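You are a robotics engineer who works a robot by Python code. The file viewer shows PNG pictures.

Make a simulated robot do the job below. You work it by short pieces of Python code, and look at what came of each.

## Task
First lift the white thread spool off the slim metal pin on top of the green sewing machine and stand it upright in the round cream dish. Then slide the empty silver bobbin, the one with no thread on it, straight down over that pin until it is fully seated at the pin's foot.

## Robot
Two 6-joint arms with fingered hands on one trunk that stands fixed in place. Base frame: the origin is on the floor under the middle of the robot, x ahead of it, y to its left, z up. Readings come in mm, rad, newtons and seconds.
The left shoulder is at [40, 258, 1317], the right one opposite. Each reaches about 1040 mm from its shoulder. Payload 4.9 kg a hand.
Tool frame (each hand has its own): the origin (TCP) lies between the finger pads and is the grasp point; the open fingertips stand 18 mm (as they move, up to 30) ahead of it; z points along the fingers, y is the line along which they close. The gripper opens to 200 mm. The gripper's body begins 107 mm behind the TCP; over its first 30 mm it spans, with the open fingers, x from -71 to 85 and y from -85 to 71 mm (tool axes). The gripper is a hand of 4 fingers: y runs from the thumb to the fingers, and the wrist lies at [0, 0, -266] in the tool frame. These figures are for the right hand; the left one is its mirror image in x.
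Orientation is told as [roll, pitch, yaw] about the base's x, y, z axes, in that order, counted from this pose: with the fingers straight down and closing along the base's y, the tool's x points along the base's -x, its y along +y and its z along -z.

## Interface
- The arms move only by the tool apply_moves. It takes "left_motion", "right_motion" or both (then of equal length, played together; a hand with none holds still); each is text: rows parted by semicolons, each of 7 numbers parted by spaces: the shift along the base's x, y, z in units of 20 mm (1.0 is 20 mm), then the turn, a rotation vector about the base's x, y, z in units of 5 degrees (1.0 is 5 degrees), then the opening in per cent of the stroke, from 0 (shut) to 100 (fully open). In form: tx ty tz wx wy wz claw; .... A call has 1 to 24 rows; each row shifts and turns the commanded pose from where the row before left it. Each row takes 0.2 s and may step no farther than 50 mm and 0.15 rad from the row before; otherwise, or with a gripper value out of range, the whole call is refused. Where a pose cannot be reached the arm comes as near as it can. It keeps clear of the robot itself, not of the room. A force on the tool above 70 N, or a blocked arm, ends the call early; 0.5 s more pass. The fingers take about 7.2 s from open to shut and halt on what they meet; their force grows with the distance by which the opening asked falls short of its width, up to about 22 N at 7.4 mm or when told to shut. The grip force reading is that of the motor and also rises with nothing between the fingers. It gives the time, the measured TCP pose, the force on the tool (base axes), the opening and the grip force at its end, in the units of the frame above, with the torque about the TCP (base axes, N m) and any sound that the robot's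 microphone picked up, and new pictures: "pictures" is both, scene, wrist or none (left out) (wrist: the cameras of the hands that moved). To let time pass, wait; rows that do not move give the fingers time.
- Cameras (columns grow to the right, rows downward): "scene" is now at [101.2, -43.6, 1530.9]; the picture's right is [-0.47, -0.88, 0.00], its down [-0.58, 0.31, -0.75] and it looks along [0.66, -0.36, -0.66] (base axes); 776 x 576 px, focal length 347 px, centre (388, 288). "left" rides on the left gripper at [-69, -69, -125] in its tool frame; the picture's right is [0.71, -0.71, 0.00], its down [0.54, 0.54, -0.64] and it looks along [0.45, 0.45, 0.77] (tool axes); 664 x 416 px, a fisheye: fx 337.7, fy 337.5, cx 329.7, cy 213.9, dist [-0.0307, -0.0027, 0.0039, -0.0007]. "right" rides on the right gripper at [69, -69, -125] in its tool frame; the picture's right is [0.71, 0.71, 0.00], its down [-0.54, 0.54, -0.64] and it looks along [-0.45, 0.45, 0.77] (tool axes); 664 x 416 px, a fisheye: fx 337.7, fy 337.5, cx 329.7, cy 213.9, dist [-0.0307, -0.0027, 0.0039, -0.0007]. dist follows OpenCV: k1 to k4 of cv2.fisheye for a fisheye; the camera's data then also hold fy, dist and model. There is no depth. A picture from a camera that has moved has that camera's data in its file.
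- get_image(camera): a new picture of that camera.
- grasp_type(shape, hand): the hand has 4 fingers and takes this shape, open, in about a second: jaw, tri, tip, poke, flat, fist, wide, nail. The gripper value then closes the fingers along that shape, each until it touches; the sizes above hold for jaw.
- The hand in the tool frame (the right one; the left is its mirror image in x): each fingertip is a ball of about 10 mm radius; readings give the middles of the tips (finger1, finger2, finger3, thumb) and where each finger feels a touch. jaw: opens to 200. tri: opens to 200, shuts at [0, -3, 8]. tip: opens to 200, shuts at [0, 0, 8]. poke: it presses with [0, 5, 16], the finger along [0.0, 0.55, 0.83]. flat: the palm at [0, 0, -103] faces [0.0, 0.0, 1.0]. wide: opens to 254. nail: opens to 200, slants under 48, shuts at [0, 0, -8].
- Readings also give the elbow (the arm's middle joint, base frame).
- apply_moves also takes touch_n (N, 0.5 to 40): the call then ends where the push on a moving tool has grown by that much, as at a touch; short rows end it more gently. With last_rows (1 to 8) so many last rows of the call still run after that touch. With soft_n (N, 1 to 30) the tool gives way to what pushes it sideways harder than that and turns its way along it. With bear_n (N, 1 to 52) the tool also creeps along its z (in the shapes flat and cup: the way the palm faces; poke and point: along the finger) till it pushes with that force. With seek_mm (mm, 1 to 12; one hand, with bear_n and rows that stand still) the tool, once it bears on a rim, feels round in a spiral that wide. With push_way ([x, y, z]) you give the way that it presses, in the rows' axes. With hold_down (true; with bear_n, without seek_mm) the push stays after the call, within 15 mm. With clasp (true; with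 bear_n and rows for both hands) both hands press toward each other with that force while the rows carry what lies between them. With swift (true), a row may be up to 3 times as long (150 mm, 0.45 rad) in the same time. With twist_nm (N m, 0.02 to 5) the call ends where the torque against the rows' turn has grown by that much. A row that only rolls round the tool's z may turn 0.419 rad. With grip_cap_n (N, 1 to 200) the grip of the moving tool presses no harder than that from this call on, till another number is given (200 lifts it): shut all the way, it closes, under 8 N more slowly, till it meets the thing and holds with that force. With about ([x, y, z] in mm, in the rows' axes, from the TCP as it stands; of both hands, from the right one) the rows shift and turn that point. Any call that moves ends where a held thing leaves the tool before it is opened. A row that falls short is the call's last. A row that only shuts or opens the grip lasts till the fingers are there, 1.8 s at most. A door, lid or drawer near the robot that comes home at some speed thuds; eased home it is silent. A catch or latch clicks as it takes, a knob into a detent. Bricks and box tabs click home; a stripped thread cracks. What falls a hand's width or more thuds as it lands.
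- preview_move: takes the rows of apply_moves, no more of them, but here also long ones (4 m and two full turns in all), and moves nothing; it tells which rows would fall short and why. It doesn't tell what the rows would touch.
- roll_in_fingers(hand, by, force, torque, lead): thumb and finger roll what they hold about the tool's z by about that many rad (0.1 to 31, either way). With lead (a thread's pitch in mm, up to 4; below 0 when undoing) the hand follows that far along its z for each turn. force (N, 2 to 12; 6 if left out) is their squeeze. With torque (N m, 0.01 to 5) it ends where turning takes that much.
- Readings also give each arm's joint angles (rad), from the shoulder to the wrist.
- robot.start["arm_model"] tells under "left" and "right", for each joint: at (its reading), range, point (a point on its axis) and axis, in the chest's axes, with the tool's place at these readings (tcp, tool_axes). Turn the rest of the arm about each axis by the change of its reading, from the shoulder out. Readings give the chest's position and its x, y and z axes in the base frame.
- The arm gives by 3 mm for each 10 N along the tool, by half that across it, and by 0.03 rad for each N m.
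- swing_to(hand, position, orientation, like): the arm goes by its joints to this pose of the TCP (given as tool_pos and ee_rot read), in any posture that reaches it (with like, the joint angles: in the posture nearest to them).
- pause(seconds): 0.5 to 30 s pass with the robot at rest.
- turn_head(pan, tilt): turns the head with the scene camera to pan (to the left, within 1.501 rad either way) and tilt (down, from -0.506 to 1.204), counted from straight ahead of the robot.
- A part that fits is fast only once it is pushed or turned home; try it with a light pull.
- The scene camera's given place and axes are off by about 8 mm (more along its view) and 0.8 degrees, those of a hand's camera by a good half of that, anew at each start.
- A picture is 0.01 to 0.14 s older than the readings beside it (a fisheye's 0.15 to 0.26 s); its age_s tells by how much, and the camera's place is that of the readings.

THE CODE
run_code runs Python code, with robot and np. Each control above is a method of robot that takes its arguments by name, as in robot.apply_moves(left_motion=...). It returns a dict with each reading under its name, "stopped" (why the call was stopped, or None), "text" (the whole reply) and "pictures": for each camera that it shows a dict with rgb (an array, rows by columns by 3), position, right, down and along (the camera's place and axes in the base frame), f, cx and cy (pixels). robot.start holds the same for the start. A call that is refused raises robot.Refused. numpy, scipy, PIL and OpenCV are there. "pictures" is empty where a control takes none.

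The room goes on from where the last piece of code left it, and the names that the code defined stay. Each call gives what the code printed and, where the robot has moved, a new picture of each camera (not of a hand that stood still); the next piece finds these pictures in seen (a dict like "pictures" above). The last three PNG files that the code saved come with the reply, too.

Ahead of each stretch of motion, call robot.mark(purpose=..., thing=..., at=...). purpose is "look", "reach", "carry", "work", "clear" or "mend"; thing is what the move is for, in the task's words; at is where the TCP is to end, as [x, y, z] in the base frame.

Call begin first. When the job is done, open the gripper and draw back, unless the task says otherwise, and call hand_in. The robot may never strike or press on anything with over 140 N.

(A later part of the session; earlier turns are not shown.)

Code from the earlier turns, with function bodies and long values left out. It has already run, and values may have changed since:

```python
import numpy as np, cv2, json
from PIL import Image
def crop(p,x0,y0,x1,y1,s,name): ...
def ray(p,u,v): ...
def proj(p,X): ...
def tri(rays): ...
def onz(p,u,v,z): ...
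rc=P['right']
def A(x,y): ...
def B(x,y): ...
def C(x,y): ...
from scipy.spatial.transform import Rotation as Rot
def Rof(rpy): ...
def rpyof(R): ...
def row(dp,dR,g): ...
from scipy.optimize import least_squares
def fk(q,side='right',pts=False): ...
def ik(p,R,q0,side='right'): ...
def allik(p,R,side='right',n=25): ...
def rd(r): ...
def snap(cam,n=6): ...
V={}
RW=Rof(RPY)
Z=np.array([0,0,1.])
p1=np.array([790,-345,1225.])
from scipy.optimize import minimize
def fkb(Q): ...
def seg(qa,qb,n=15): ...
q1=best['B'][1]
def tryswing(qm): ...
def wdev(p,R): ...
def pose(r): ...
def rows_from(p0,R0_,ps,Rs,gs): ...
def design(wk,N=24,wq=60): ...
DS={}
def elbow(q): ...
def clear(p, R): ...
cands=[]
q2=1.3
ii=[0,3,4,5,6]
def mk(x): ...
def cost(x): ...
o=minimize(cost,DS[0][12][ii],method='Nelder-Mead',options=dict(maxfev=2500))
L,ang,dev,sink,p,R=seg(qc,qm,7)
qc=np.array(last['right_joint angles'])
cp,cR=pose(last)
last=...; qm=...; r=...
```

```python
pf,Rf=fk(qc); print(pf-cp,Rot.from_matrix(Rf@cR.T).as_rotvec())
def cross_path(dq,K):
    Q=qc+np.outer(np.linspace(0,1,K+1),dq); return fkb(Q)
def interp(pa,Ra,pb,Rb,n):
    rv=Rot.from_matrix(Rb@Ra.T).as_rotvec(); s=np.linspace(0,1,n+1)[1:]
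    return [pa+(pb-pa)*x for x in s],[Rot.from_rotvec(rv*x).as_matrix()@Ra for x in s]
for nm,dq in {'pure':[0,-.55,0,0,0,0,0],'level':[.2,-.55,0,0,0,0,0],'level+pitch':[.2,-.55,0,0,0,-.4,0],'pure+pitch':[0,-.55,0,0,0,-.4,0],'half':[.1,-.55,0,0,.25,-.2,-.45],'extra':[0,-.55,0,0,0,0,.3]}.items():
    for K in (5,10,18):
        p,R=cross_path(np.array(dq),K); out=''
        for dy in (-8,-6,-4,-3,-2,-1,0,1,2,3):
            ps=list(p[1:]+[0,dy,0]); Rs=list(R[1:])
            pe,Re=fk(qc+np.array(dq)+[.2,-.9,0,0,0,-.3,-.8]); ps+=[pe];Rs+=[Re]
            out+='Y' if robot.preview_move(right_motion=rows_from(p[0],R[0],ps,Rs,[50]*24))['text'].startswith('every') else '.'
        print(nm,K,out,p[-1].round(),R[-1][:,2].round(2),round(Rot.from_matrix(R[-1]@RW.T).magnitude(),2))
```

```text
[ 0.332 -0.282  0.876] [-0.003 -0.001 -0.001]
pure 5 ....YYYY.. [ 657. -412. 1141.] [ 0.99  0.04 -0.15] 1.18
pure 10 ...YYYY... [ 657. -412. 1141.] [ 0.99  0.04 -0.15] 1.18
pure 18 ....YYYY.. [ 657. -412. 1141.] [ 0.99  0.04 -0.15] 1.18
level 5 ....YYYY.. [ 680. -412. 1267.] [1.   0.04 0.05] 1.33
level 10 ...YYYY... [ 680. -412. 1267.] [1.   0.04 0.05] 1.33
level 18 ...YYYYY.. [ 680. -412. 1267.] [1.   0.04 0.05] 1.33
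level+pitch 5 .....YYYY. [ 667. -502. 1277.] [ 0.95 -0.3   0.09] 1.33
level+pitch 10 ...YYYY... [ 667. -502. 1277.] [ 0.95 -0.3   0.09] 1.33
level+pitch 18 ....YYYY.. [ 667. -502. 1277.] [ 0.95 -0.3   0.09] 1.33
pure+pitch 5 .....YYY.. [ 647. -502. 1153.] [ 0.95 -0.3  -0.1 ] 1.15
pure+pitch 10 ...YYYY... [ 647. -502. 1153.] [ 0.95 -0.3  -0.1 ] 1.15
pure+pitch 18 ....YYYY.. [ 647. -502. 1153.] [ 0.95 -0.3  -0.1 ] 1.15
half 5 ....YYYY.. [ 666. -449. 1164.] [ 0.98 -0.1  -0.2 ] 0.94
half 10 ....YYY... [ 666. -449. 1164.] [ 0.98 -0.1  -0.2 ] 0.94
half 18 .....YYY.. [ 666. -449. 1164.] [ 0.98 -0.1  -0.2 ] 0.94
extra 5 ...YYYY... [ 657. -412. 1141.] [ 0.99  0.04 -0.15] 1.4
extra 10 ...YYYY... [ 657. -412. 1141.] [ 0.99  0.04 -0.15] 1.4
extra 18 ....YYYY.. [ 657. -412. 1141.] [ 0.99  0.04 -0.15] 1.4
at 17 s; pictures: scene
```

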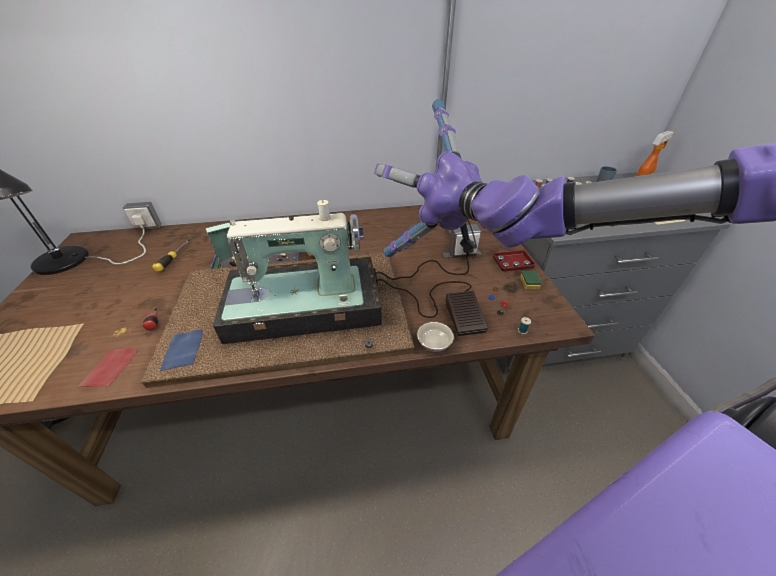

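```python
for nm,dq in {'pure':[0,-.55,0,0,0,0,0],'level':[.15,-.55,0,0,0,0,0],'half':[.15,-.55,0,0,.25,-.05,-.45],'none':[.238,-.54,0,0,.506,-.058,-.918]}.items():
    for K in (6,18):
        p,R=cross_path(np.array(dq),K); out=''
        for dy in (-10,-8,-6,-4,-3,-2,-1,0,1,2):
            ps=list(p[1:]+[0,dy,0]); Rs=list(R[1:])
            pe,Re=fk(qc+np.array(dq)+[.2,-.9,0,0,0,-.3,-.8]); ps+=[pe];Rs+=[Re]
            t=robot.preview_move(right_motion=rows_from(p[0],R[0],ps,Rs,[50]*24))['text']
            out+='Y' if 'another posture' not in t and ('%d (row'%(K+1)) not in t else '.'
            if dy==-6 and K==6: print(t.split('\n')[0])
        print(nm,K,out)
```

```text
right hand would fall short: row 2, 3, 4 (row 2: the arm can't take that pose from this posture; short by 13.0 mm and 0.087 rad; another posture of the arm reaches the last pose)
pure 6 .....YYYY.
pure 18 .....YYYY.
right hand would fall short: row 2, 3, 4 (row 2: the arm can't take that pose from this posture; short by 5.0 mm and 0.07 rad; another posture of the arm reaches the last pose)
level 6 .....YYYY.
level 18 ....YYYYY.
right hand would fall short: row 2, 3, 4 (row 2: the arm can't take that pose from this posture; short by 7.0 mm and 0.035 rad; another posture of the arm reaches the last pose)
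half 6 .....YYYY.
half 18 ....YYYYY.
right hand would fall short: row 2, 3, 4 (row 2: the arm can't take that pose from this posture; short by 7.0 mm and 0.017 rad; another posture of the arm reaches the last pose)
none 6 .....YYY..
none 18 ....YYY.Y.
at 17 s; pictures: scene
```

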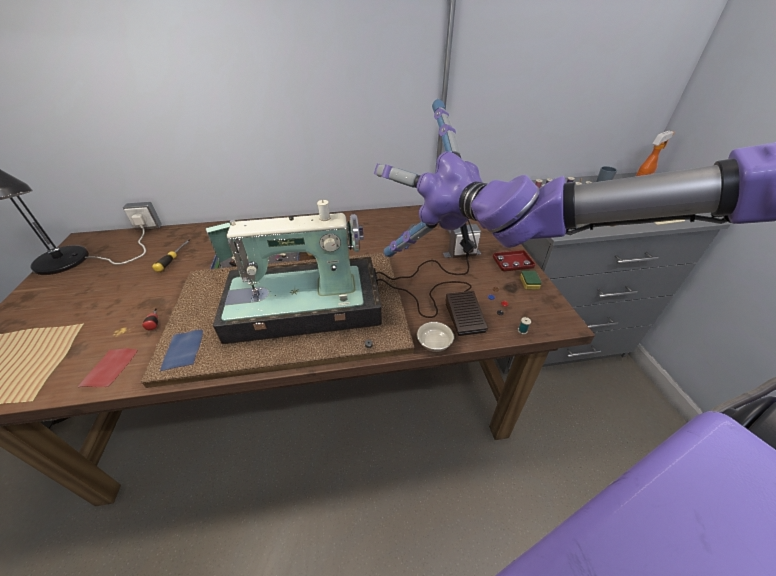

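```python
robot.mark(purpose='reach',thing='white thread spool',at=[855,-268,1126])
p,R=cross_path(np.array([0.03,-.58,0,0,0,0,0]),4)
ps=p[1:]+[0,-1,0]
r=robot.apply_moves(right_motion=rows_from(p[0],R[0],ps,R[1:],[50,47,44,42])); rd(r); last=r
print(r['right_elbow'])
```

```text
None t 18.6 pos [663.3, -412.1, 1155.4] rot [1.444, -0.493, -1.477] F [-0.2, -0.6, 0.3] w 85.2 g 0.2 
 tips [[142.0, 1.1, -10.2], [0.1, 52.2, 8.2], [-145.5, 0.1, -13.2], [-0.6, -51.9, 8.4]] q [-0.199, 1.229, 0.0, 2.178, 0.023, -0.637, 1.007]
[44.6, -609.0, 1184.2]
at 19 s; pictures: scene, right
```

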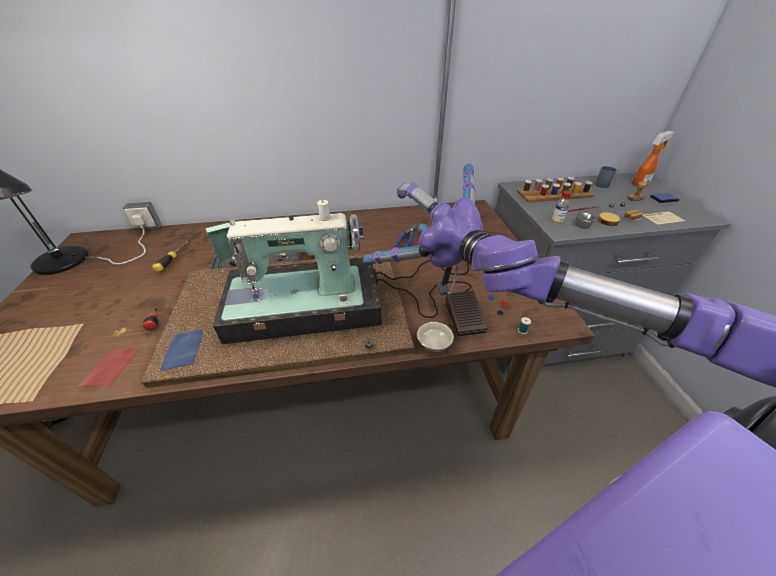

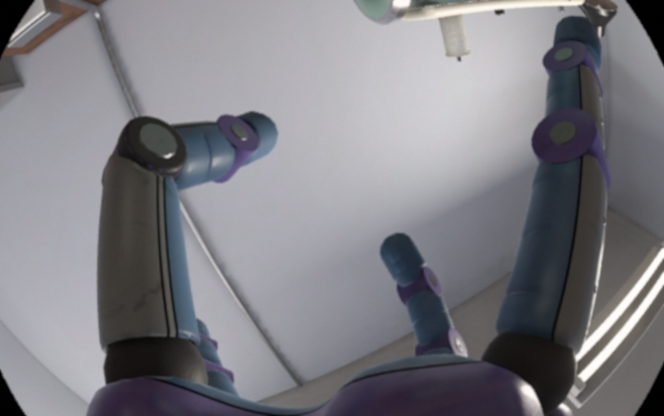

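```python
V['v2']=dict(r=last,right=snap('right'),scene=snap('scene'))
qc=np.array(last['right_joint angles']); cp,cR=pose(last)
p1=np.array([800,-310,1200.]); q1,e=ik(p1,RW,q1); print(q1,e)
Q=design(0,N=18,wq=100); p,R=fkb(Q); p[-1]=p1;R[-1]=RW
print(np.c_[Q,p.round()][::3],clear(p,R),Rot.from_matrix(R[1:]@R[:-1].transpose(0,2,1)).magnitude().max())
mo=rows_from(cp,cR,p[1:],R[1:],np.linspace(42,27,18))
t=robot.preview_move(right_motion=mo)['text']; print(t)
if t.startswith('every'):
    r=robot.apply_moves(right_motion=mo); rd(r); last=r; CMD=[p1.copy(),RW.copy(),27]
```

```text
[ 0.989  0.006  0.     1.436  0.667 -2.321 -0.494] 5.433469779505121e-13
[[  -0.199    1.229    0.       2.178    0.023   -0.637    1.007  663.    -412.    1156.   ]
 [  -0.049    1.025    0.       2.189    0.38    -0.815    0.52   673.    -405.    1163.   ]
 [   0.131    0.821    0.       2.154    0.657   -1.084    0.148  690.    -396.    1169.   ]
 [   0.333    0.617    0.       2.069    0.831   -1.41    -0.113  715.    -384.    1175.   ]
 [   0.544    0.413    0.       1.932    0.9     -1.756   -0.291  744.    -368.    1181.   ]
 [   0.762    0.21     0.       1.732    0.856   -2.08    -0.41   774.    -345.    1189.   ]
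 [   0.989    0.006    0.       1.436    0.667   -2.321   -0.494  800.    -310.    1200.   ]] 48.44678364568813 0.11130666406021358
every row is in reach
right fingertips at the last pose, as now bent (base frame): [[683.0, -270.0, 1126.0], [819.0, -263.0, 1193.0], [904.0, -347.0, 1294.0], [785.0, -361.0, 1193.0]]
None t 22.7 pos [796.4, -311.0, 1201.1] rot [0.0, -0.606, -0.33] F [0.0, -0.4, 0.3] w 53.2 g 0.1 
 tips [[139.6, -0.5, -7.4], [0.5, 33.2, 6.8], [-141.2, -0.2, -8.4], [0.4, -34.3, 6.4]] q [0.986, 0.005, 0.0, 1.447, 0.677, -2.339, -0.483]
at 23 s; pictures: scene, right
```

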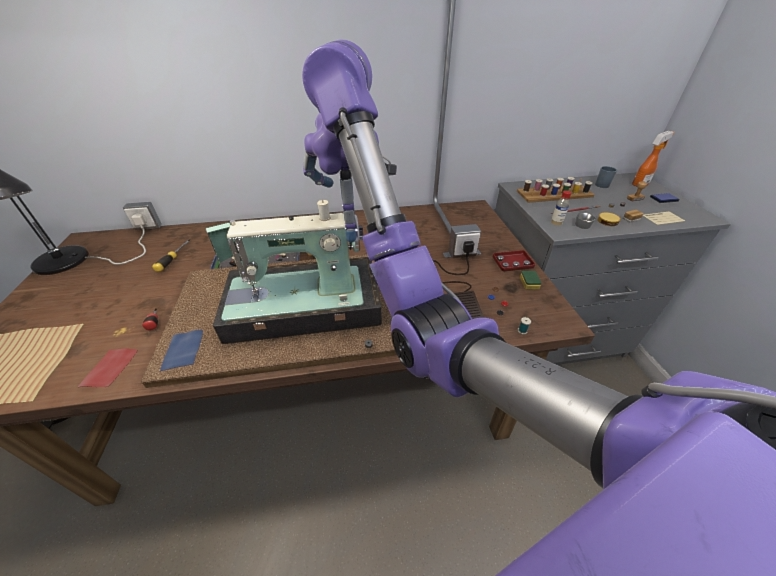

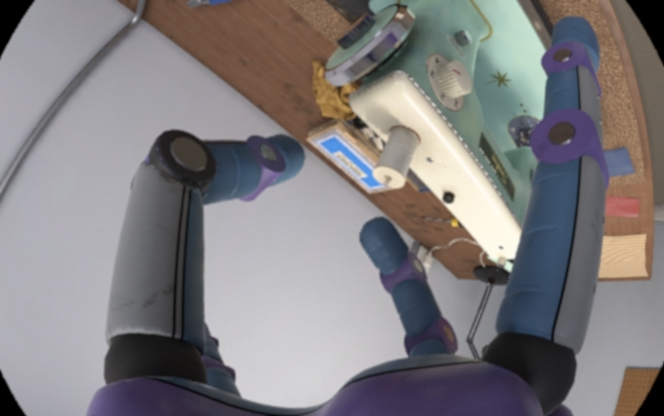

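```python
V['v3']=dict(r=last,right=snap('right'),scene=snap('scene'))
from PIL import ImageDraw
def tile(p,c,h=30,s=10,marks=()):
    x0,y0=int(round(c[0]))-h,int(round(c[1]))-h
    im=Image.fromarray(np.clip(p['rgb'],0,255).astype(np.uint8)).crop((x0,y0,x0+2*h,y0+2*h)).resize((2*h*s,2*h*s),Image.BICUBIC)
    d=ImageDraw.Draw(im)
    for x in range(x0,x0+2*h):
        if x%10==0: d.line([((x-x0+.5)*s,0),((x-x0+.5)*s,10)],fill='red'); d.text(((x-x0+.5)*s-8,12),str(x),fill='red')
    for y in range(y0,y0+2*h):
        if y%10==0: d.line([(0,(y-y0+.5)*s),(10,(y-y0+.5)*s)],fill='red'); d.text((12,(y-y0+.5)*s-5),str(y),fill='red')
    for m_ in marks:
        x,y=(m_[0]-x0+.5)*s,(m_[1]-y0+.5)*s; d.ellipse([x-1.5,y-1.5,x+1.5,y+1.5],fill='red')
    return im,(x0,y0)
def sheet(ts,name,nc=3):
    w,h=ts[0][0].size; nr=(len(ts)+nc-1)//nc; im=Image.new('RGB',(w*min(nc,len(ts)),h*nr))
    for i,t in enumerate(ts): im.paste(t[0],((i%nc)*w,(i//nc)*h))
    im.save(name); print(name,[t[1] for t in ts])
ks=['start','v0','v1','v2','v3']
sheet([tile(V[k]['right'],proj(V[k]['right'],[862,-255,1115]),h=50,s=6) for k in ks]+[tile(V['side']['scene'],proj(V['side']['scene'],[862,-255,1115]),h=50,s=6)],'a.png')
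for k in ks:
    p=V[k]['right']; tp,tR=pose(V[k]['r']); print(k,tR.T@(p['position']-tp),tR.T@p['along'],tR.T@p['right'])
```

```text
a.png [(323, 269), (409, 35), (417, 4), (418, -19), (356, 123), (7, 271)]
start [  68.793  -70.733 -124.069] [-0.454  0.456  0.766] [ 0.708  0.707 -0.001]
v0 [  68.718  -69.56  -124.994] [-0.455  0.455  0.766] [0.708 0.706 0.001]
v1 [  68.777  -68.324 -126.312] [-0.456  0.453  0.766] [0.706 0.708 0.002]
v2 [  69.596  -71.    -126.398] [-0.454  0.456  0.765] [ 0.707  0.707 -0.002]
v3 [  72.368  -69.477 -124.365] [-0.457  0.455  0.765] [0.706 0.708 0.001]
at 23 s; pictures: a.png
```

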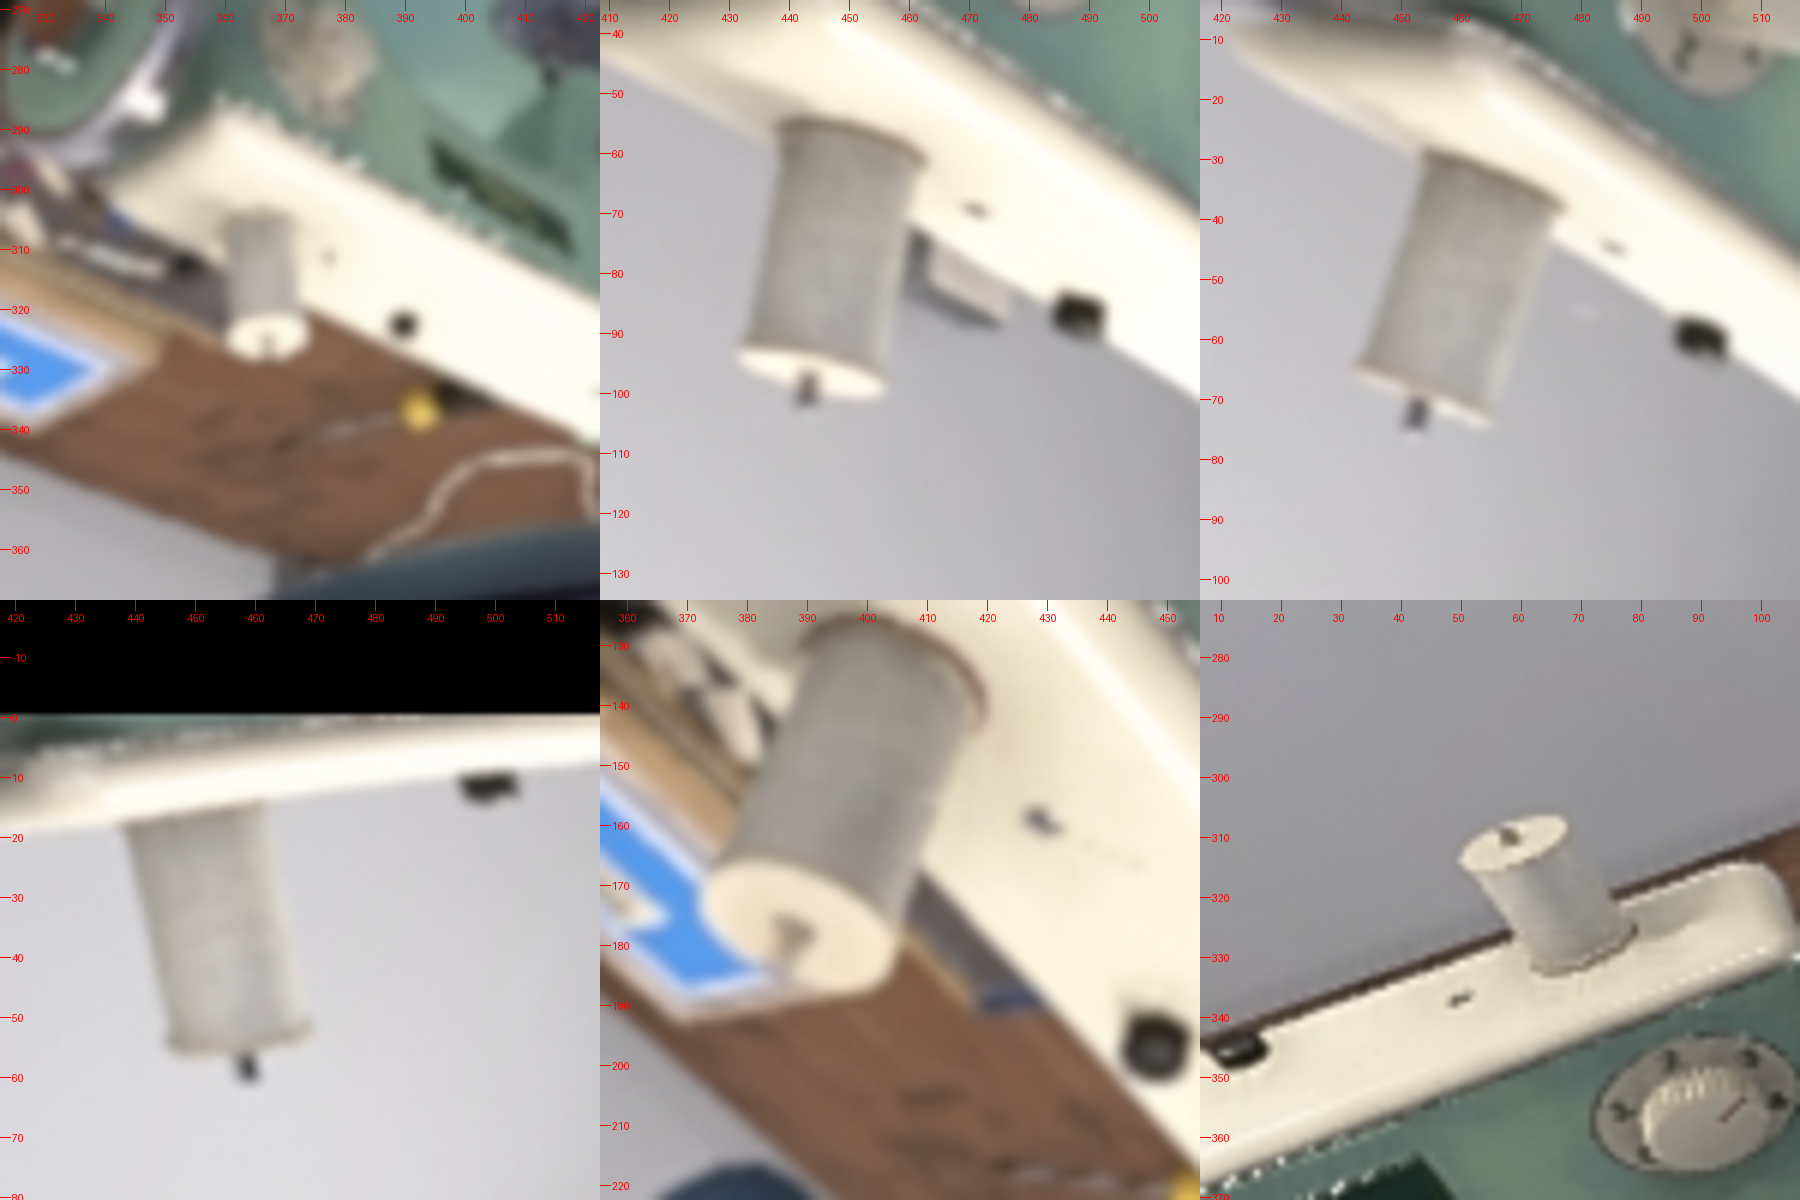

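```python
OBS={'top':{'start':(367.0,324.7),'v0':(443.7,96.7),'v1':(454,69.3),'v2':(457.3,53.8),'v3':(388.5,176.8)},
'tip':{'v0':(442.8,102),'v1':(452,75),'v2':(459,60.7),'v3':(386.5,183.3)},
'hole':{'start':(377.3,311.3),'v0':(471.2,69.3),'v1':(485,44.7),'v3':(429.2,159.3)},
'blk':{'start':(389.7,322.7),'v0':(488.2,87),'v1':(500,59.8),'v3':(448.2,196.7)}}
for n,o in OBS.items(): print(n,tri([ray(V[k]['right'],*uv) for k,uv in o.items()]))
for i in range(3):
    g=robot.get_image(camera='right'); print(g['pictures']['right']['position'],g['pictures']['right']['along'],g['text'])
print(seen['right']['position'])
def tcam(off=np.zeros(6)):
    Rc=np.array([[1,1,0],[-.5417,.5417,-.6428],[-.4545,.4545,.766]],float); Rc/=np.linalg.norm(Rc,axis=1)[:,None]
    Rc=(Rot.from_rotvec(off[3:]).as_matrix()@Rc.T).T
    d={k:rc[k] for k in('f','fy','cx','cy','dist','model')}; d.update(position=np.array([69,-69,-125.])+off[:3],right=Rc[0],down=Rc[1],along=Rc[2]); return d
ts=[]
for k in ('start','v1','v3'):
    for i in (1,3):
        X=np.array(V[k]['r']['right_fingertips'][i]); tc=tcam(); c=proj(tc,X)
        d=X-tc['position']; a=np.cross(d,[1,0,0]);a/=np.linalg.norm(a); b=np.cross(d,a);b/=np.linalg.norm(b)
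        ts.append(tile(V[k]['right'],c,h=35,s=8,marks=[c]+[proj(tc,X+10*(a*np.cos(t)+b*np.sin(t))) for t in np.linspace(0,6.28,40)]))
sheet(ts[::2]+ts[1::2],'a.png')
```

```text
top (array([ 851.2, -273.2, 1136.1]), [2.2, 1.9, 3.4, 2.4, 3.2])
tip (array([ 846.8, -274.3, 1142.6]), [2.6, 2.6, 2.3, 2.7])
hole (array([ 855.1, -244.3, 1096.4]), [2.2, 2.9, 2.7, 2.0])
blk (array([ 880.2, -202.2, 1100.3]), [2.7, 3.1, 2.7, 2.2])
[ 650.6 -334.5 1262.1] [ 0.915  0.167 -0.368] taken
[ 650.6 -334.5 1262.1] [ 0.915  0.167 -0.368] taken
[ 650.6 -334.5 1262.1] [ 0.915  0.167 -0.368] taken
[ 650.6 -334.5 1262.1]
a.png [(409, 250), (371, 220), (339, 193), (112, 15), (193, 75), (241, 115)]
at 23 s; pictures: a.png
```

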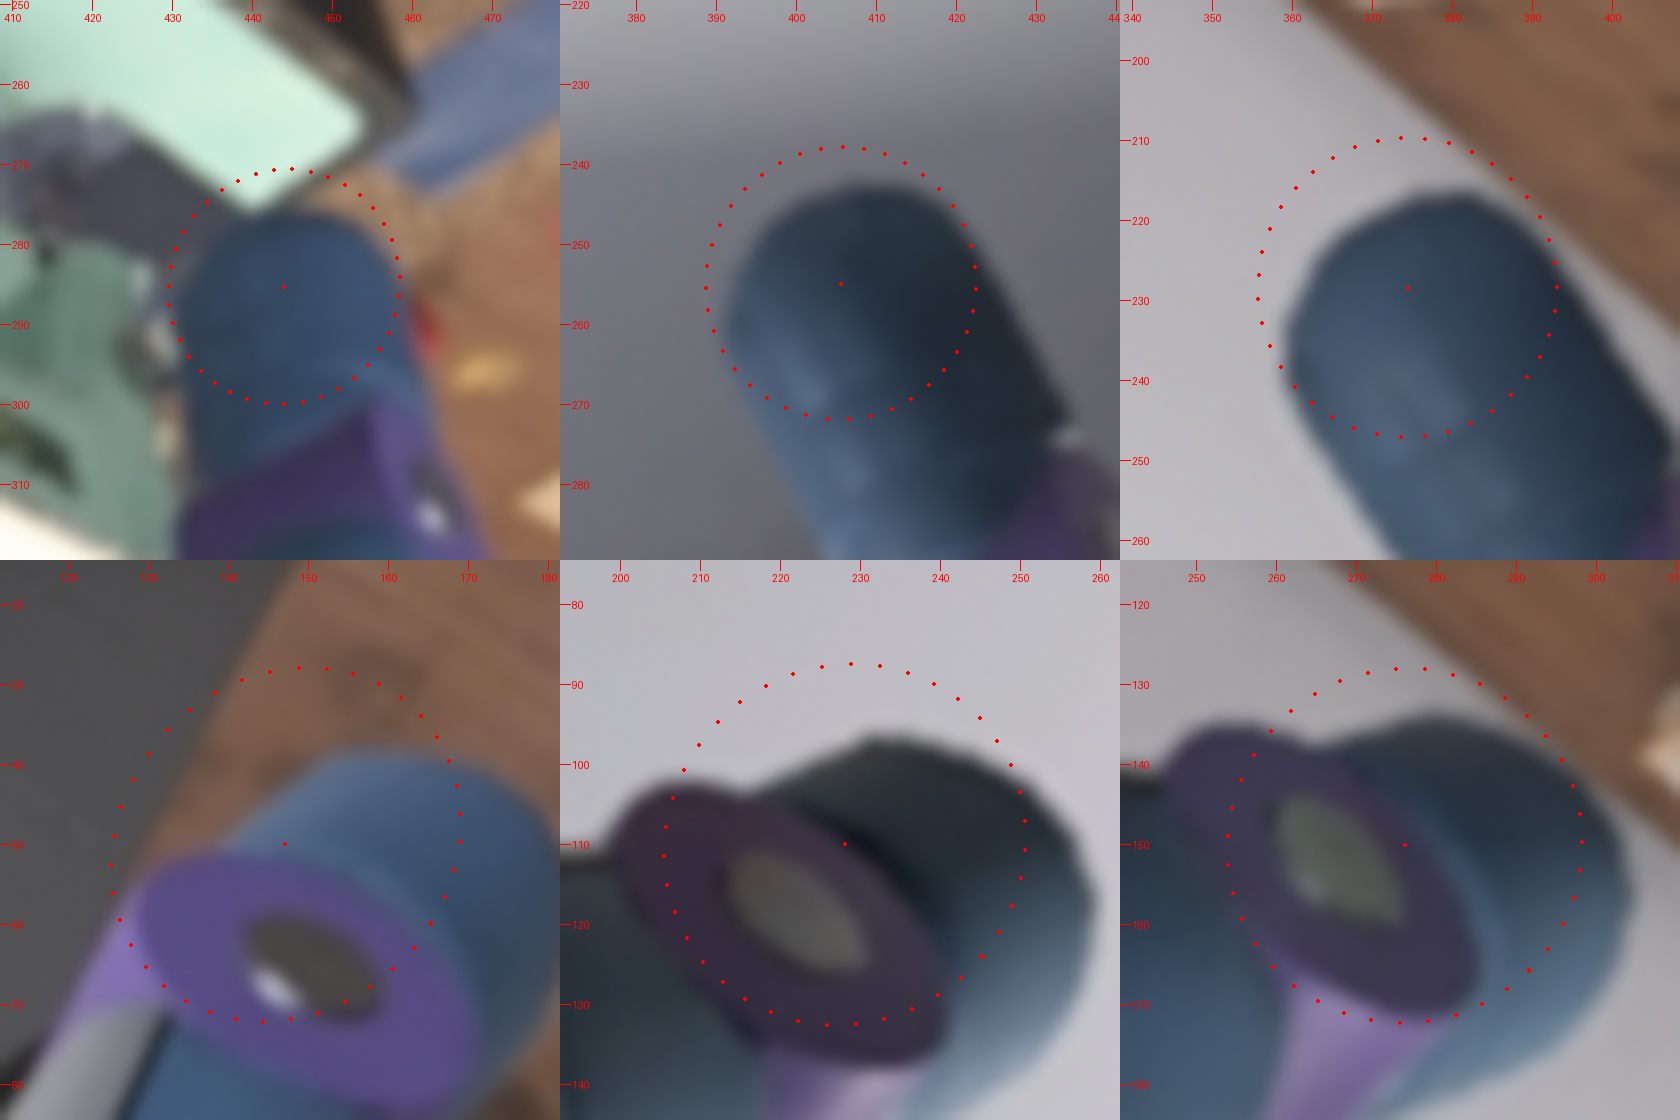

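```python
TC0=tcam(); RC0=np.array([TC0['right'],TC0['down'],TC0['along']]).T  # cam axes in tool
def toolpose(p):
    Rc=np.array([p['right'],p['down'],p['along']]).T; u_,s_,vt=np.linalg.svd(Rc@np.linalg.inv(RC0)); Rt=u_@vt
    return p['position']-Rt@TC0['position'],Rt
def wcam(tp,tR,off,rgb=None):
    c=tcam(off); d=dict(c); d.update(position=tp+tR@c['position'],right=tR@c['right'],down=tR@c['down'],along=tR@c['along'],rgb=rgb); return d
FT=[([0,-110,8],(161,61)),([0,-63,8],(236,118.5)),([0,-36.5,7.5],(282,155.5)),([0,109.5,8],(445,290.5)),([0,63,8],(408.5,259)),([0,36.5,7.5],(378,234))]
OBS['star']={'start':C(671,729),'v3':(500.5,79)}
OBS['knob']={'start':C(610,724),'v3':(463,38)}
OBS['yel']={'start':(392.5,337.3),'v3':(454.5,223.5)}
def BA(verbose=True):
    names=list(OBS); ks=sorted({k for o in OBS.values() for k in o}); TP={k:toolpose(V[k]['right']) for k in ks}
    X0=np.array([tri([ray(V[k]['right'],*uv) for k,uv in OBS[n].items()])[0] for n in names])
    def un(x):
        off=x[:6]; X=x[6:6+3*len(names)].reshape(-1,3); D=x[6+3*len(names):].reshape(-1,6)
        cams={k:wcam(TP[k][0]+D[i,:3],Rot.from_rotvec(D[i,3:]).as_matrix()@TP[k][1],off,V[k]['right']['rgb']) for i,k in enumerate(ks)}
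        return off,X,D,cams
    def f(x):
        off,X,D,cams=un(x); r=[off[:3]/5,off[3:]/.009,(D[:,:3]/.6).ravel(),(D[:,3:]/.0012).ravel()]
        for n,Xi in zip(names,X):
            for k,uv in OBS[n].items(): r.append((proj(cams[k],Xi)-uv)/.5)
        tc=tcam(off)
        for Xt,uv in FT: r.append((proj(tc,Xt)-uv)/1.2)
        return np.concatenate(r)
    o=least_squares(f,np.r_[np.zeros(6),X0.ravel(),np.zeros(6*len(ks))],x_scale='jac',loss='soft_l1',f_scale=2)
    off,X,D,cams=un(o.x); sd=np.sqrt(np.diag(np.linalg.inv(o.jac.T@o.jac)))
    if verbose:
        print('off',off,'sd',sd[:6],'cost',o.cost)
        for i,n in enumerate(names): print(n,X[i].round(1),sd[6+3*i:9+3*i].round(1),{k:(proj(cams[k],X[i])-uv).round(1).tolist() for k,uv in OBS[n].items()})
        print([(proj(tcam(off),Xt)-uv).round(1).tolist() for Xt,uv in FT]); print(dict(zip(ks,D[:,:3].round(1).tolist())))
    return off,dict(zip(names,X)),cams
OFF,PTS,CAMS=BA()
print(toolpose(V['v3']['right'])[0],rpyof(toolpose(V['v3']['right'])[1]))
crop(V['v3']['right'],300,0,560,280,4,'a.png')
```

```text
off [ 1.419 -5.977 -5.403  0.009  0.011 -0.002] sd [0.788 0.618 0.877 0.004 0.004 0.002] cost 24.13116529850013
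top [ 853.9 -272.7 1127.5] [1.5 0.9 0.9] {'start': [0.4, 0.1], 'v0': [0.2, -0.3], 'v1': [-0.3, -0.3], 'v2': [-0.0, 0.4], 'v3': [0.1, 0.2]}
tip [ 852.6 -272.9 1134.3] [1.5 0.9 0.9] {'v0': [0.3, 0.4], 'v1': [0.1, -0.1], 'v2': [-0.2, -0.1], 'v3': [-0.2, -0.1]}
hole [ 858.9 -242.8 1085.6] [1.8 1.3 1.3] {'start': [0.3, 0.2], 'v0': [0.1, 0.4], 'v1': [-0.1, -0.3], 'v3': [-0.0, -0.2]}
blk [ 884.7 -199.4 1089.1] [2.  1.7 1.4] {'start': [0.0, -0.3], 'v0': [0.2, 0.3], 'v1': [-0.0, -0.2], 'v3': [-0.1, 0.0]}
star [ 873.5 -166.3  872.9] [5.1 3.6 7.4] {'start': [-0.3, 0.1], 'v3': [0.2, 0.0]}
knob [ 815.6 -263.3  953.6] [3.  1.7 4.5] {'start': [-0.1, 0.0], 'v3': [0.0, -0.0]}
yel [1634.9  301.4  627. ] [215.  142.7 140.4] {'start': [-0.4, -0.4], 'v3': [0.2, 0.4]}
[[-0.9, -1.2], [1.4, 1.7], [-1.3, -0.1], [-0.7, -1.8], [-1.3, -1.2], [2.4, 2.2]]
{'start': [-0.1, 0.1, -0.0], 'v0': [-0.4, 1.9, 0.6], 'v1': [0.4, -1.0, -1.3], 'v2': [0.1, -0.3, 0.2], 'v3': [0.0, -0.1, 0.1]}
[ 794.151 -310.714 1199.059] [ 0.002 -0.608 -0.332]
at 23 s; pictures: a.png
```

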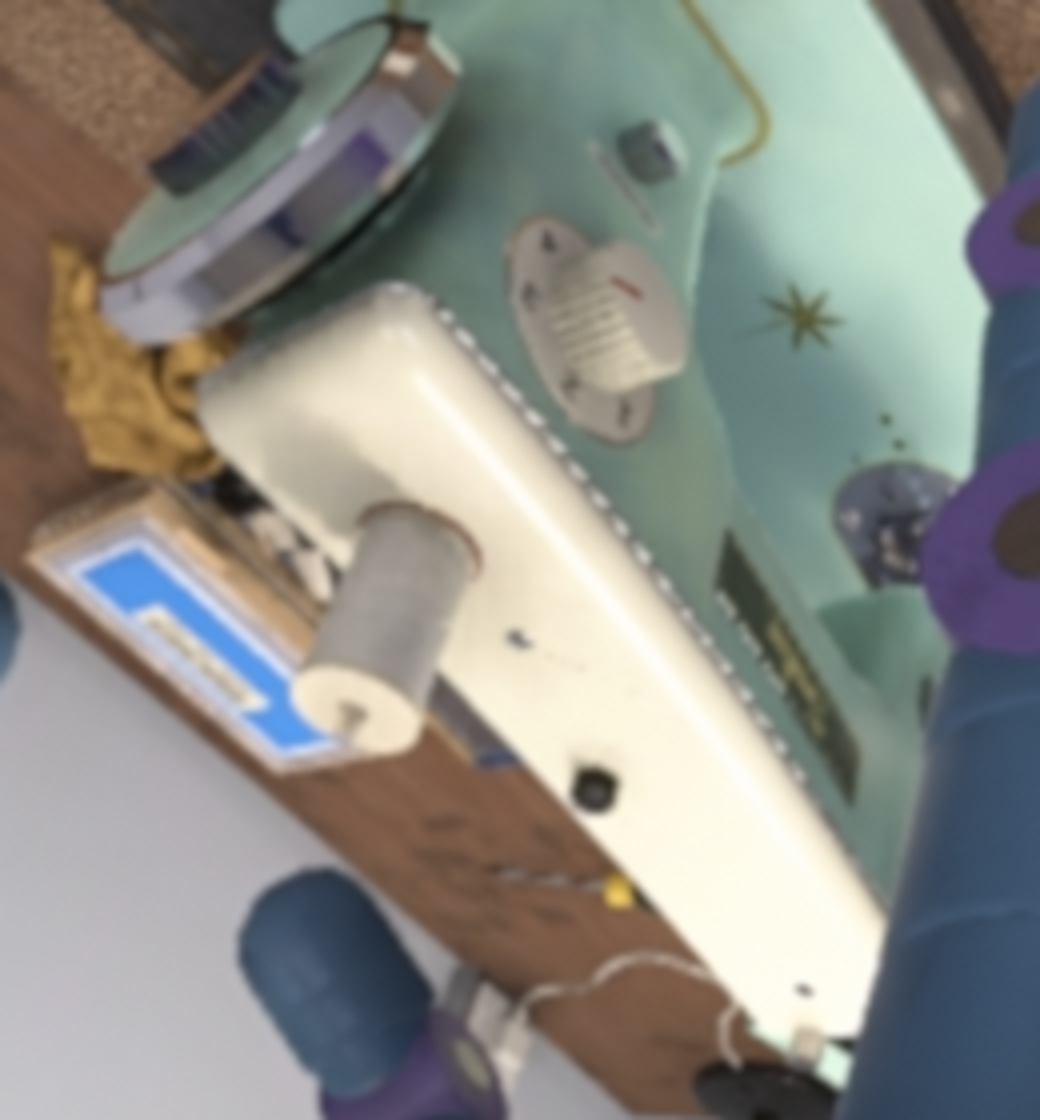

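```python
def ease(n): 
    s=np.linspace(0,1,n+1)[1:]; return s*s*(3-2*s)
def go(target,n,g=None,via=None,R=None,lin=False,**kw):
    """move commanded pose to target (Bezier through control points via)"""
    global last
    p0,R0_,g0=CMD; g=g0 if g is None else g; R=R0_ if R is None else R
    cps=np.array([p0]+list(via or [])+[np.array(target,float)],float)
    ss=np.linspace(0,1,n+1)[1:] if lin else ease(n)
    def bez(s):
        c=cps.copy()
        while len(c)>1: c=c[:-1]*(1-s)+c[1:]*s
        return c[0]
    rv=Rot.from_matrix(R@R0_.T).as_rotvec()
    mo=rows_from(p0,R0_,[bez(s) for s in ss],[Rot.from_rotvec(rv*s).as_matrix()@R0_ for s in ss],[g]*n)
    t=robot.preview_move(right_motion=mo)['text']
    if not t.startswith('every'): print('NOT MOVED',t); return None
    r=robot.apply_moves(right_motion=mo,**kw); rd(r); last=r
    CMD[:]=[np.array(r['right_tool_pos']) if r['stopped'] else np.array(target,float),R,g]
    return r
def view(k):
    V[k]=dict(r=last,right=snap('right'),scene=snap('scene'),cmd=[CMD[0].copy(),CMD[1].copy()])
    tp,tR=toolpose(V[k]['right']); print(k,'cam-tcp',tp.round(1),rpyof(tR),'read',last['right_tool_pos'],'cmd',CMD[0].round(1))
# commanded pose by book-keeping
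psw,Rsw=fk(np.array([-0.005,1.3,0,2.183,0.515,-0.7,0.136]))
qv1=np.array(V['v1']['r']['right_joint angles']); pa,Ra=fk(qv1); pb,Rb=fk(qv1+[0.03,-.58,0,0,0,0,0])
pc=psw+pb-pa+[0,-1,0]+p1-cp; Rc_=RW@cR.T@Rb@Ra.T@Rsw
print(pc,rpyof(Rc_))
CMD=[pc,Rot.from_matrix(Rc_).as_matrix(),27]
V['v3']['cmd']=[CMD[0].copy(),CMD[1].copy()]
BALL=RW@[0,0,7.5]
SP=np.array([853.5,-272.8,0])
robot.mark(purpose='reach',thing='white thread spool',at=(SP+1112*Z-BALL).tolist())
go(SP+1146*Z-BALL,7,g=23,via=[SP+1185*Z-BALL],R=RW)
view('v4')
sheet([tile(V['v4']['right'],(365,160),h=80,s=7)],'a.png')
```

```text
[ 798.175 -310.445 1200.008] [ 0.002 -0.611 -0.333]
None t 24.6 pos [849.1, -271.9, 1151.3] rot [0.001, -0.611, -0.331] F [-0.4, 0.4, 0.1] w 45.5 g 0.1 
 tips [[145.6, -0.2, -12.2], [-0.6, 32.0, 7.8], [-145.9, 0.6, -13.4], [0.1, -32.7, 7.5]] q [1.014, -0.068, 0.0, 1.227, 0.433, -2.037, -0.607]
v4 cam-tcp [ 847.8 -273.4 1151.1] [-0.    -0.613 -0.332] read [849.1, -271.9, 1151.3] cmd [ 849.4 -271.4 1152.1]
a.png [(285, 80)]
at 25 s; pictures: scene, right, a.png
```

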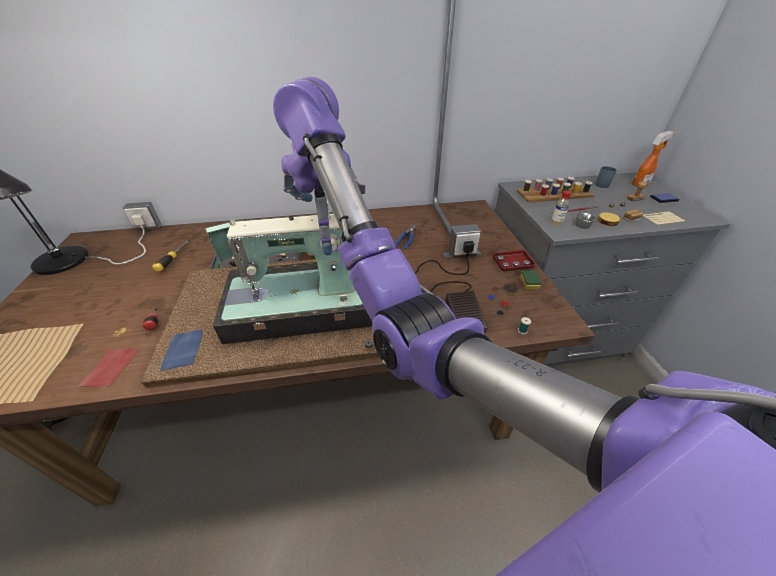

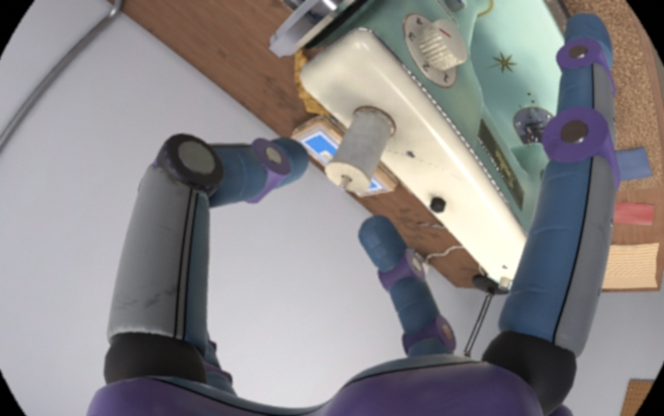

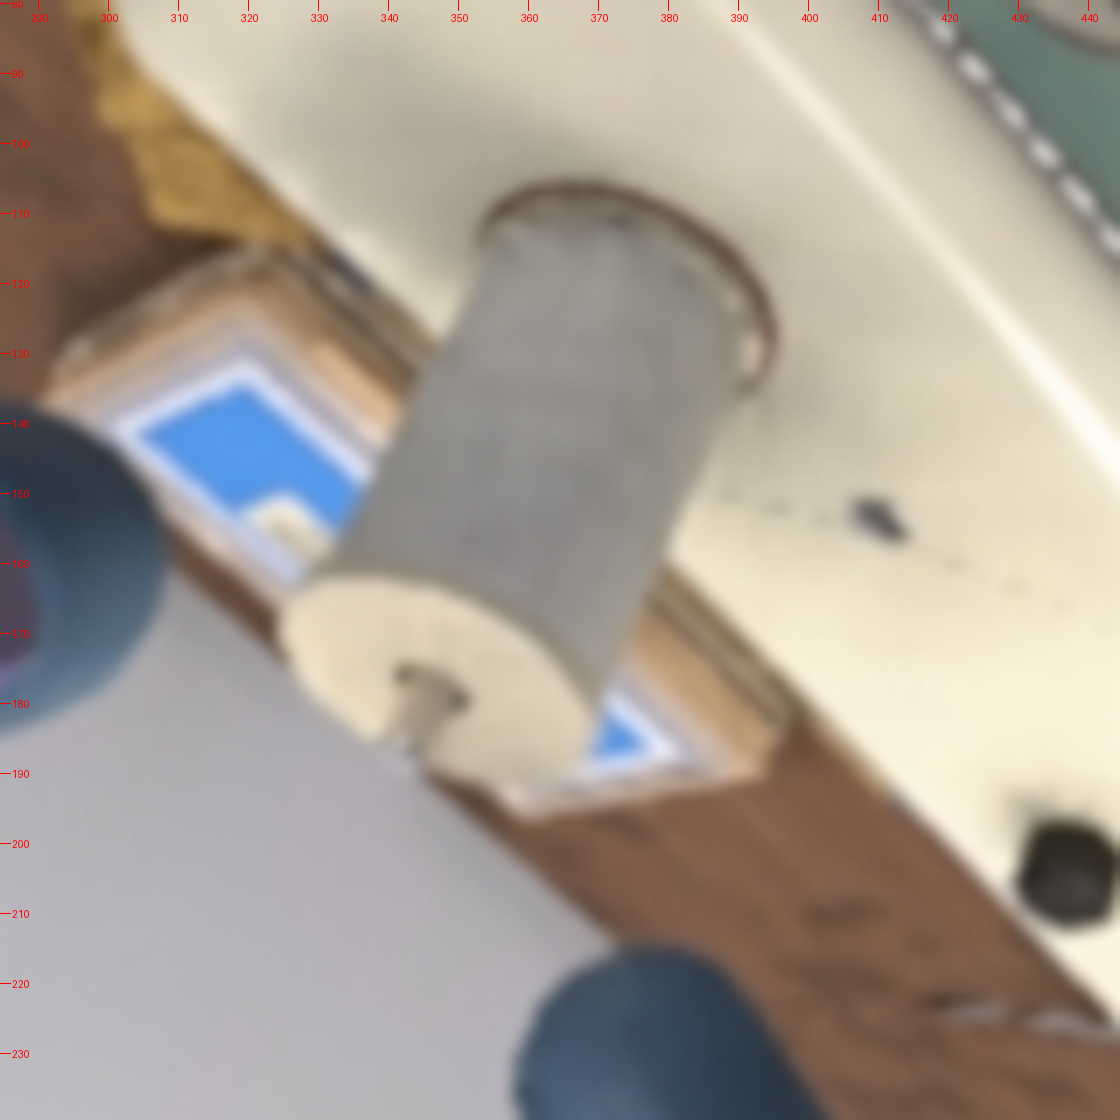

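```python
_tp=toolpose
def bestpose(k):
    p,R=_tp(V[k]['right']); p2,R2=pose(V[k]['r']); ps=[p,p2];Rs=[R,R2]
    if 'cmd' in V[k]: ps+=[V[k]['cmd'][0]];Rs+=[V[k]['cmd'][1]]
    return np.mean(ps,0),Rot.from_matrix(np.array(Rs)).mean().as_matrix()
def toolpose(p):
    for k in V:
        if V[k].get('right') is p: return bestpose(k)
    return _tp(p)
def view(k):
    V[k]=dict(r=last,right=snap('right'),scene=snap('scene'),cmd=[CMD[0].copy(),CMD[1].copy()])
    tp,tR=_tp(V[k]['right']); print(k,'cam-tcp',tp.round(1),rpyof(tR),'read',last['right_tool_pos'],'cmd',CMD[0].round(1))
OBS.pop('yel')
OBS['top']['v4']=(346.2,177.3); OBS['hole']['v4']=(409.8,153.7); OBS['blk']['v4']=(437.2,204.2); OBS['star']['v4']=(505,63)
OBS['star']['v3']=(300+804/4-.5,316/4-.5)
OBS['blueA']={'v3':(300+135/4-.5,545/4-.5),'v4':(319,134.2)}
OBS['blueB']={'v3':(300+80/4-.5,572/4-.5),'v4':(303.8,141.3)}
OFF,PTS,CAMS=BA()
```

```text
off [ 2.077 -5.866 -4.721  0.009  0.006 -0.002] sd [0.657 0.535 0.82  0.003 0.003 0.002] cost 31.94169024912534
top [ 856.3 -273.  1128.7] [1.2 0.7 0.8] {'start': [0.1, -0.0], 'v0': [0.0, -0.3], 'v1': [-0.5, -0.2], 'v2': [0.1, 0.4], 'v3': [-0.1, -0.3], 'v4': [0.4, 0.3]}
tip [ 855.4 -272.9 1135.4] [1.4 0.8 0.8] {'v0': [0.3, 0.5], 'v1': [0.0, 0.0], 'v2': [-0.0, -0.3], 'v3': [-0.3, -0.2]}
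hole [ 862.3 -242.4 1086.3] [1.4 0.9 1.2] {'start': [0.3, 0.3], 'v0': [0.1, 0.4], 'v1': [-0.0, -0.4], 'v3': [0.2, -0.2], 'v4': [-0.2, 0.0]}
blk [ 888.1 -198.9 1090. ] [1.8 1.3 1.3] {'start': [-0.1, -0.2], 'v0': [0.2, 0.3], 'v1': [-0.0, -0.2], 'v3': [0.0, 0.0], 'v4': [-0.1, -0.0]}
star [ 884.1 -161.   864.4] [3.9 2.9 6.3] {'start': [-0.2, -0.3], 'v3': [0.6, 1.2], 'v4': [-0.5, -0.6]}
knob [ 820.4 -263.   952.9] [2.9 1.6 4.5] {'start': [-0.2, 0.1], 'v3': [0.1, -0.0]}
blueA [1368.7 -290.2  777.3] [38.6  2.9 25.7] {'v3': [-0.1, 0.6], 'v4': [0.1, -0.5]}
blueB [1374.  -312.1  812.5] [35.4  2.4 21.7] {'v3': [-0.1, 0.5], 'v4': [0.1, -0.4]}
[[-1.2, -1.3], [1.2, 1.7], [-1.4, -0.1], [-0.4, -1.6], [-1.1, -1.0], [2.5, 2.3]]
{'start': [-0.1, 0.0, -0.0], 'v0': [-0.3, 1.3, 1.2], 'v1': [0.4, -1.2, -0.8], 'v2': [-0.0, 0.1, 0.1], 'v3': [0.0, 0.2, 0.1], 'v4': [-0.1, -0.3, -0.4]}
at 25 s; pictures: none, as the robot has not moved
```

```python
SP=np.array([856.3,-273.0,0])
go(SP+1113*Z-BALL,5,g=19)
view('v5')
c=wcam(*bestpose('v5'),OFF,V['v5']['right']['rgb'])
def circ(X,r,n=36): return [X+r*np.array([np.cos(t),np.sin(t),0]) for t in np.linspace(0,2*np.pi,n,endpoint=False)]
sheet([tile(c,(360,205),h=80,s=7,marks=[proj(c,PTS[n]) for n in('top','tip','hole','blk')]+[proj(c,x) for x in circ(PTS['top'],13)])],'a.png')
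```

```text
None t 26.1 pos [852.1, -271.7, 1118.7] rot [0.001, -0.611, -0.331] F [0.0, 0.0, 0.1] w 37.6 g 0.0 
 tips [[138.0, -0.8, -7.5], [-0.6, 29.1, 8.5], [-145.0, 0.2, -11.6], [-0.5, -29.8, 8.6]] q [0.967, -0.066, 0.0, 1.223, 0.394, -1.965, -0.635]
v5 cam-tcp [ 849.6 -272.9 1118.5] [ 0.001 -0.61  -0.333] read [852.1, -271.7, 1118.7] cmd [ 852.2 -271.6 1119.1]
a.png [(280, 125)]
at 26 s; pictures: scene, right, a.png
```

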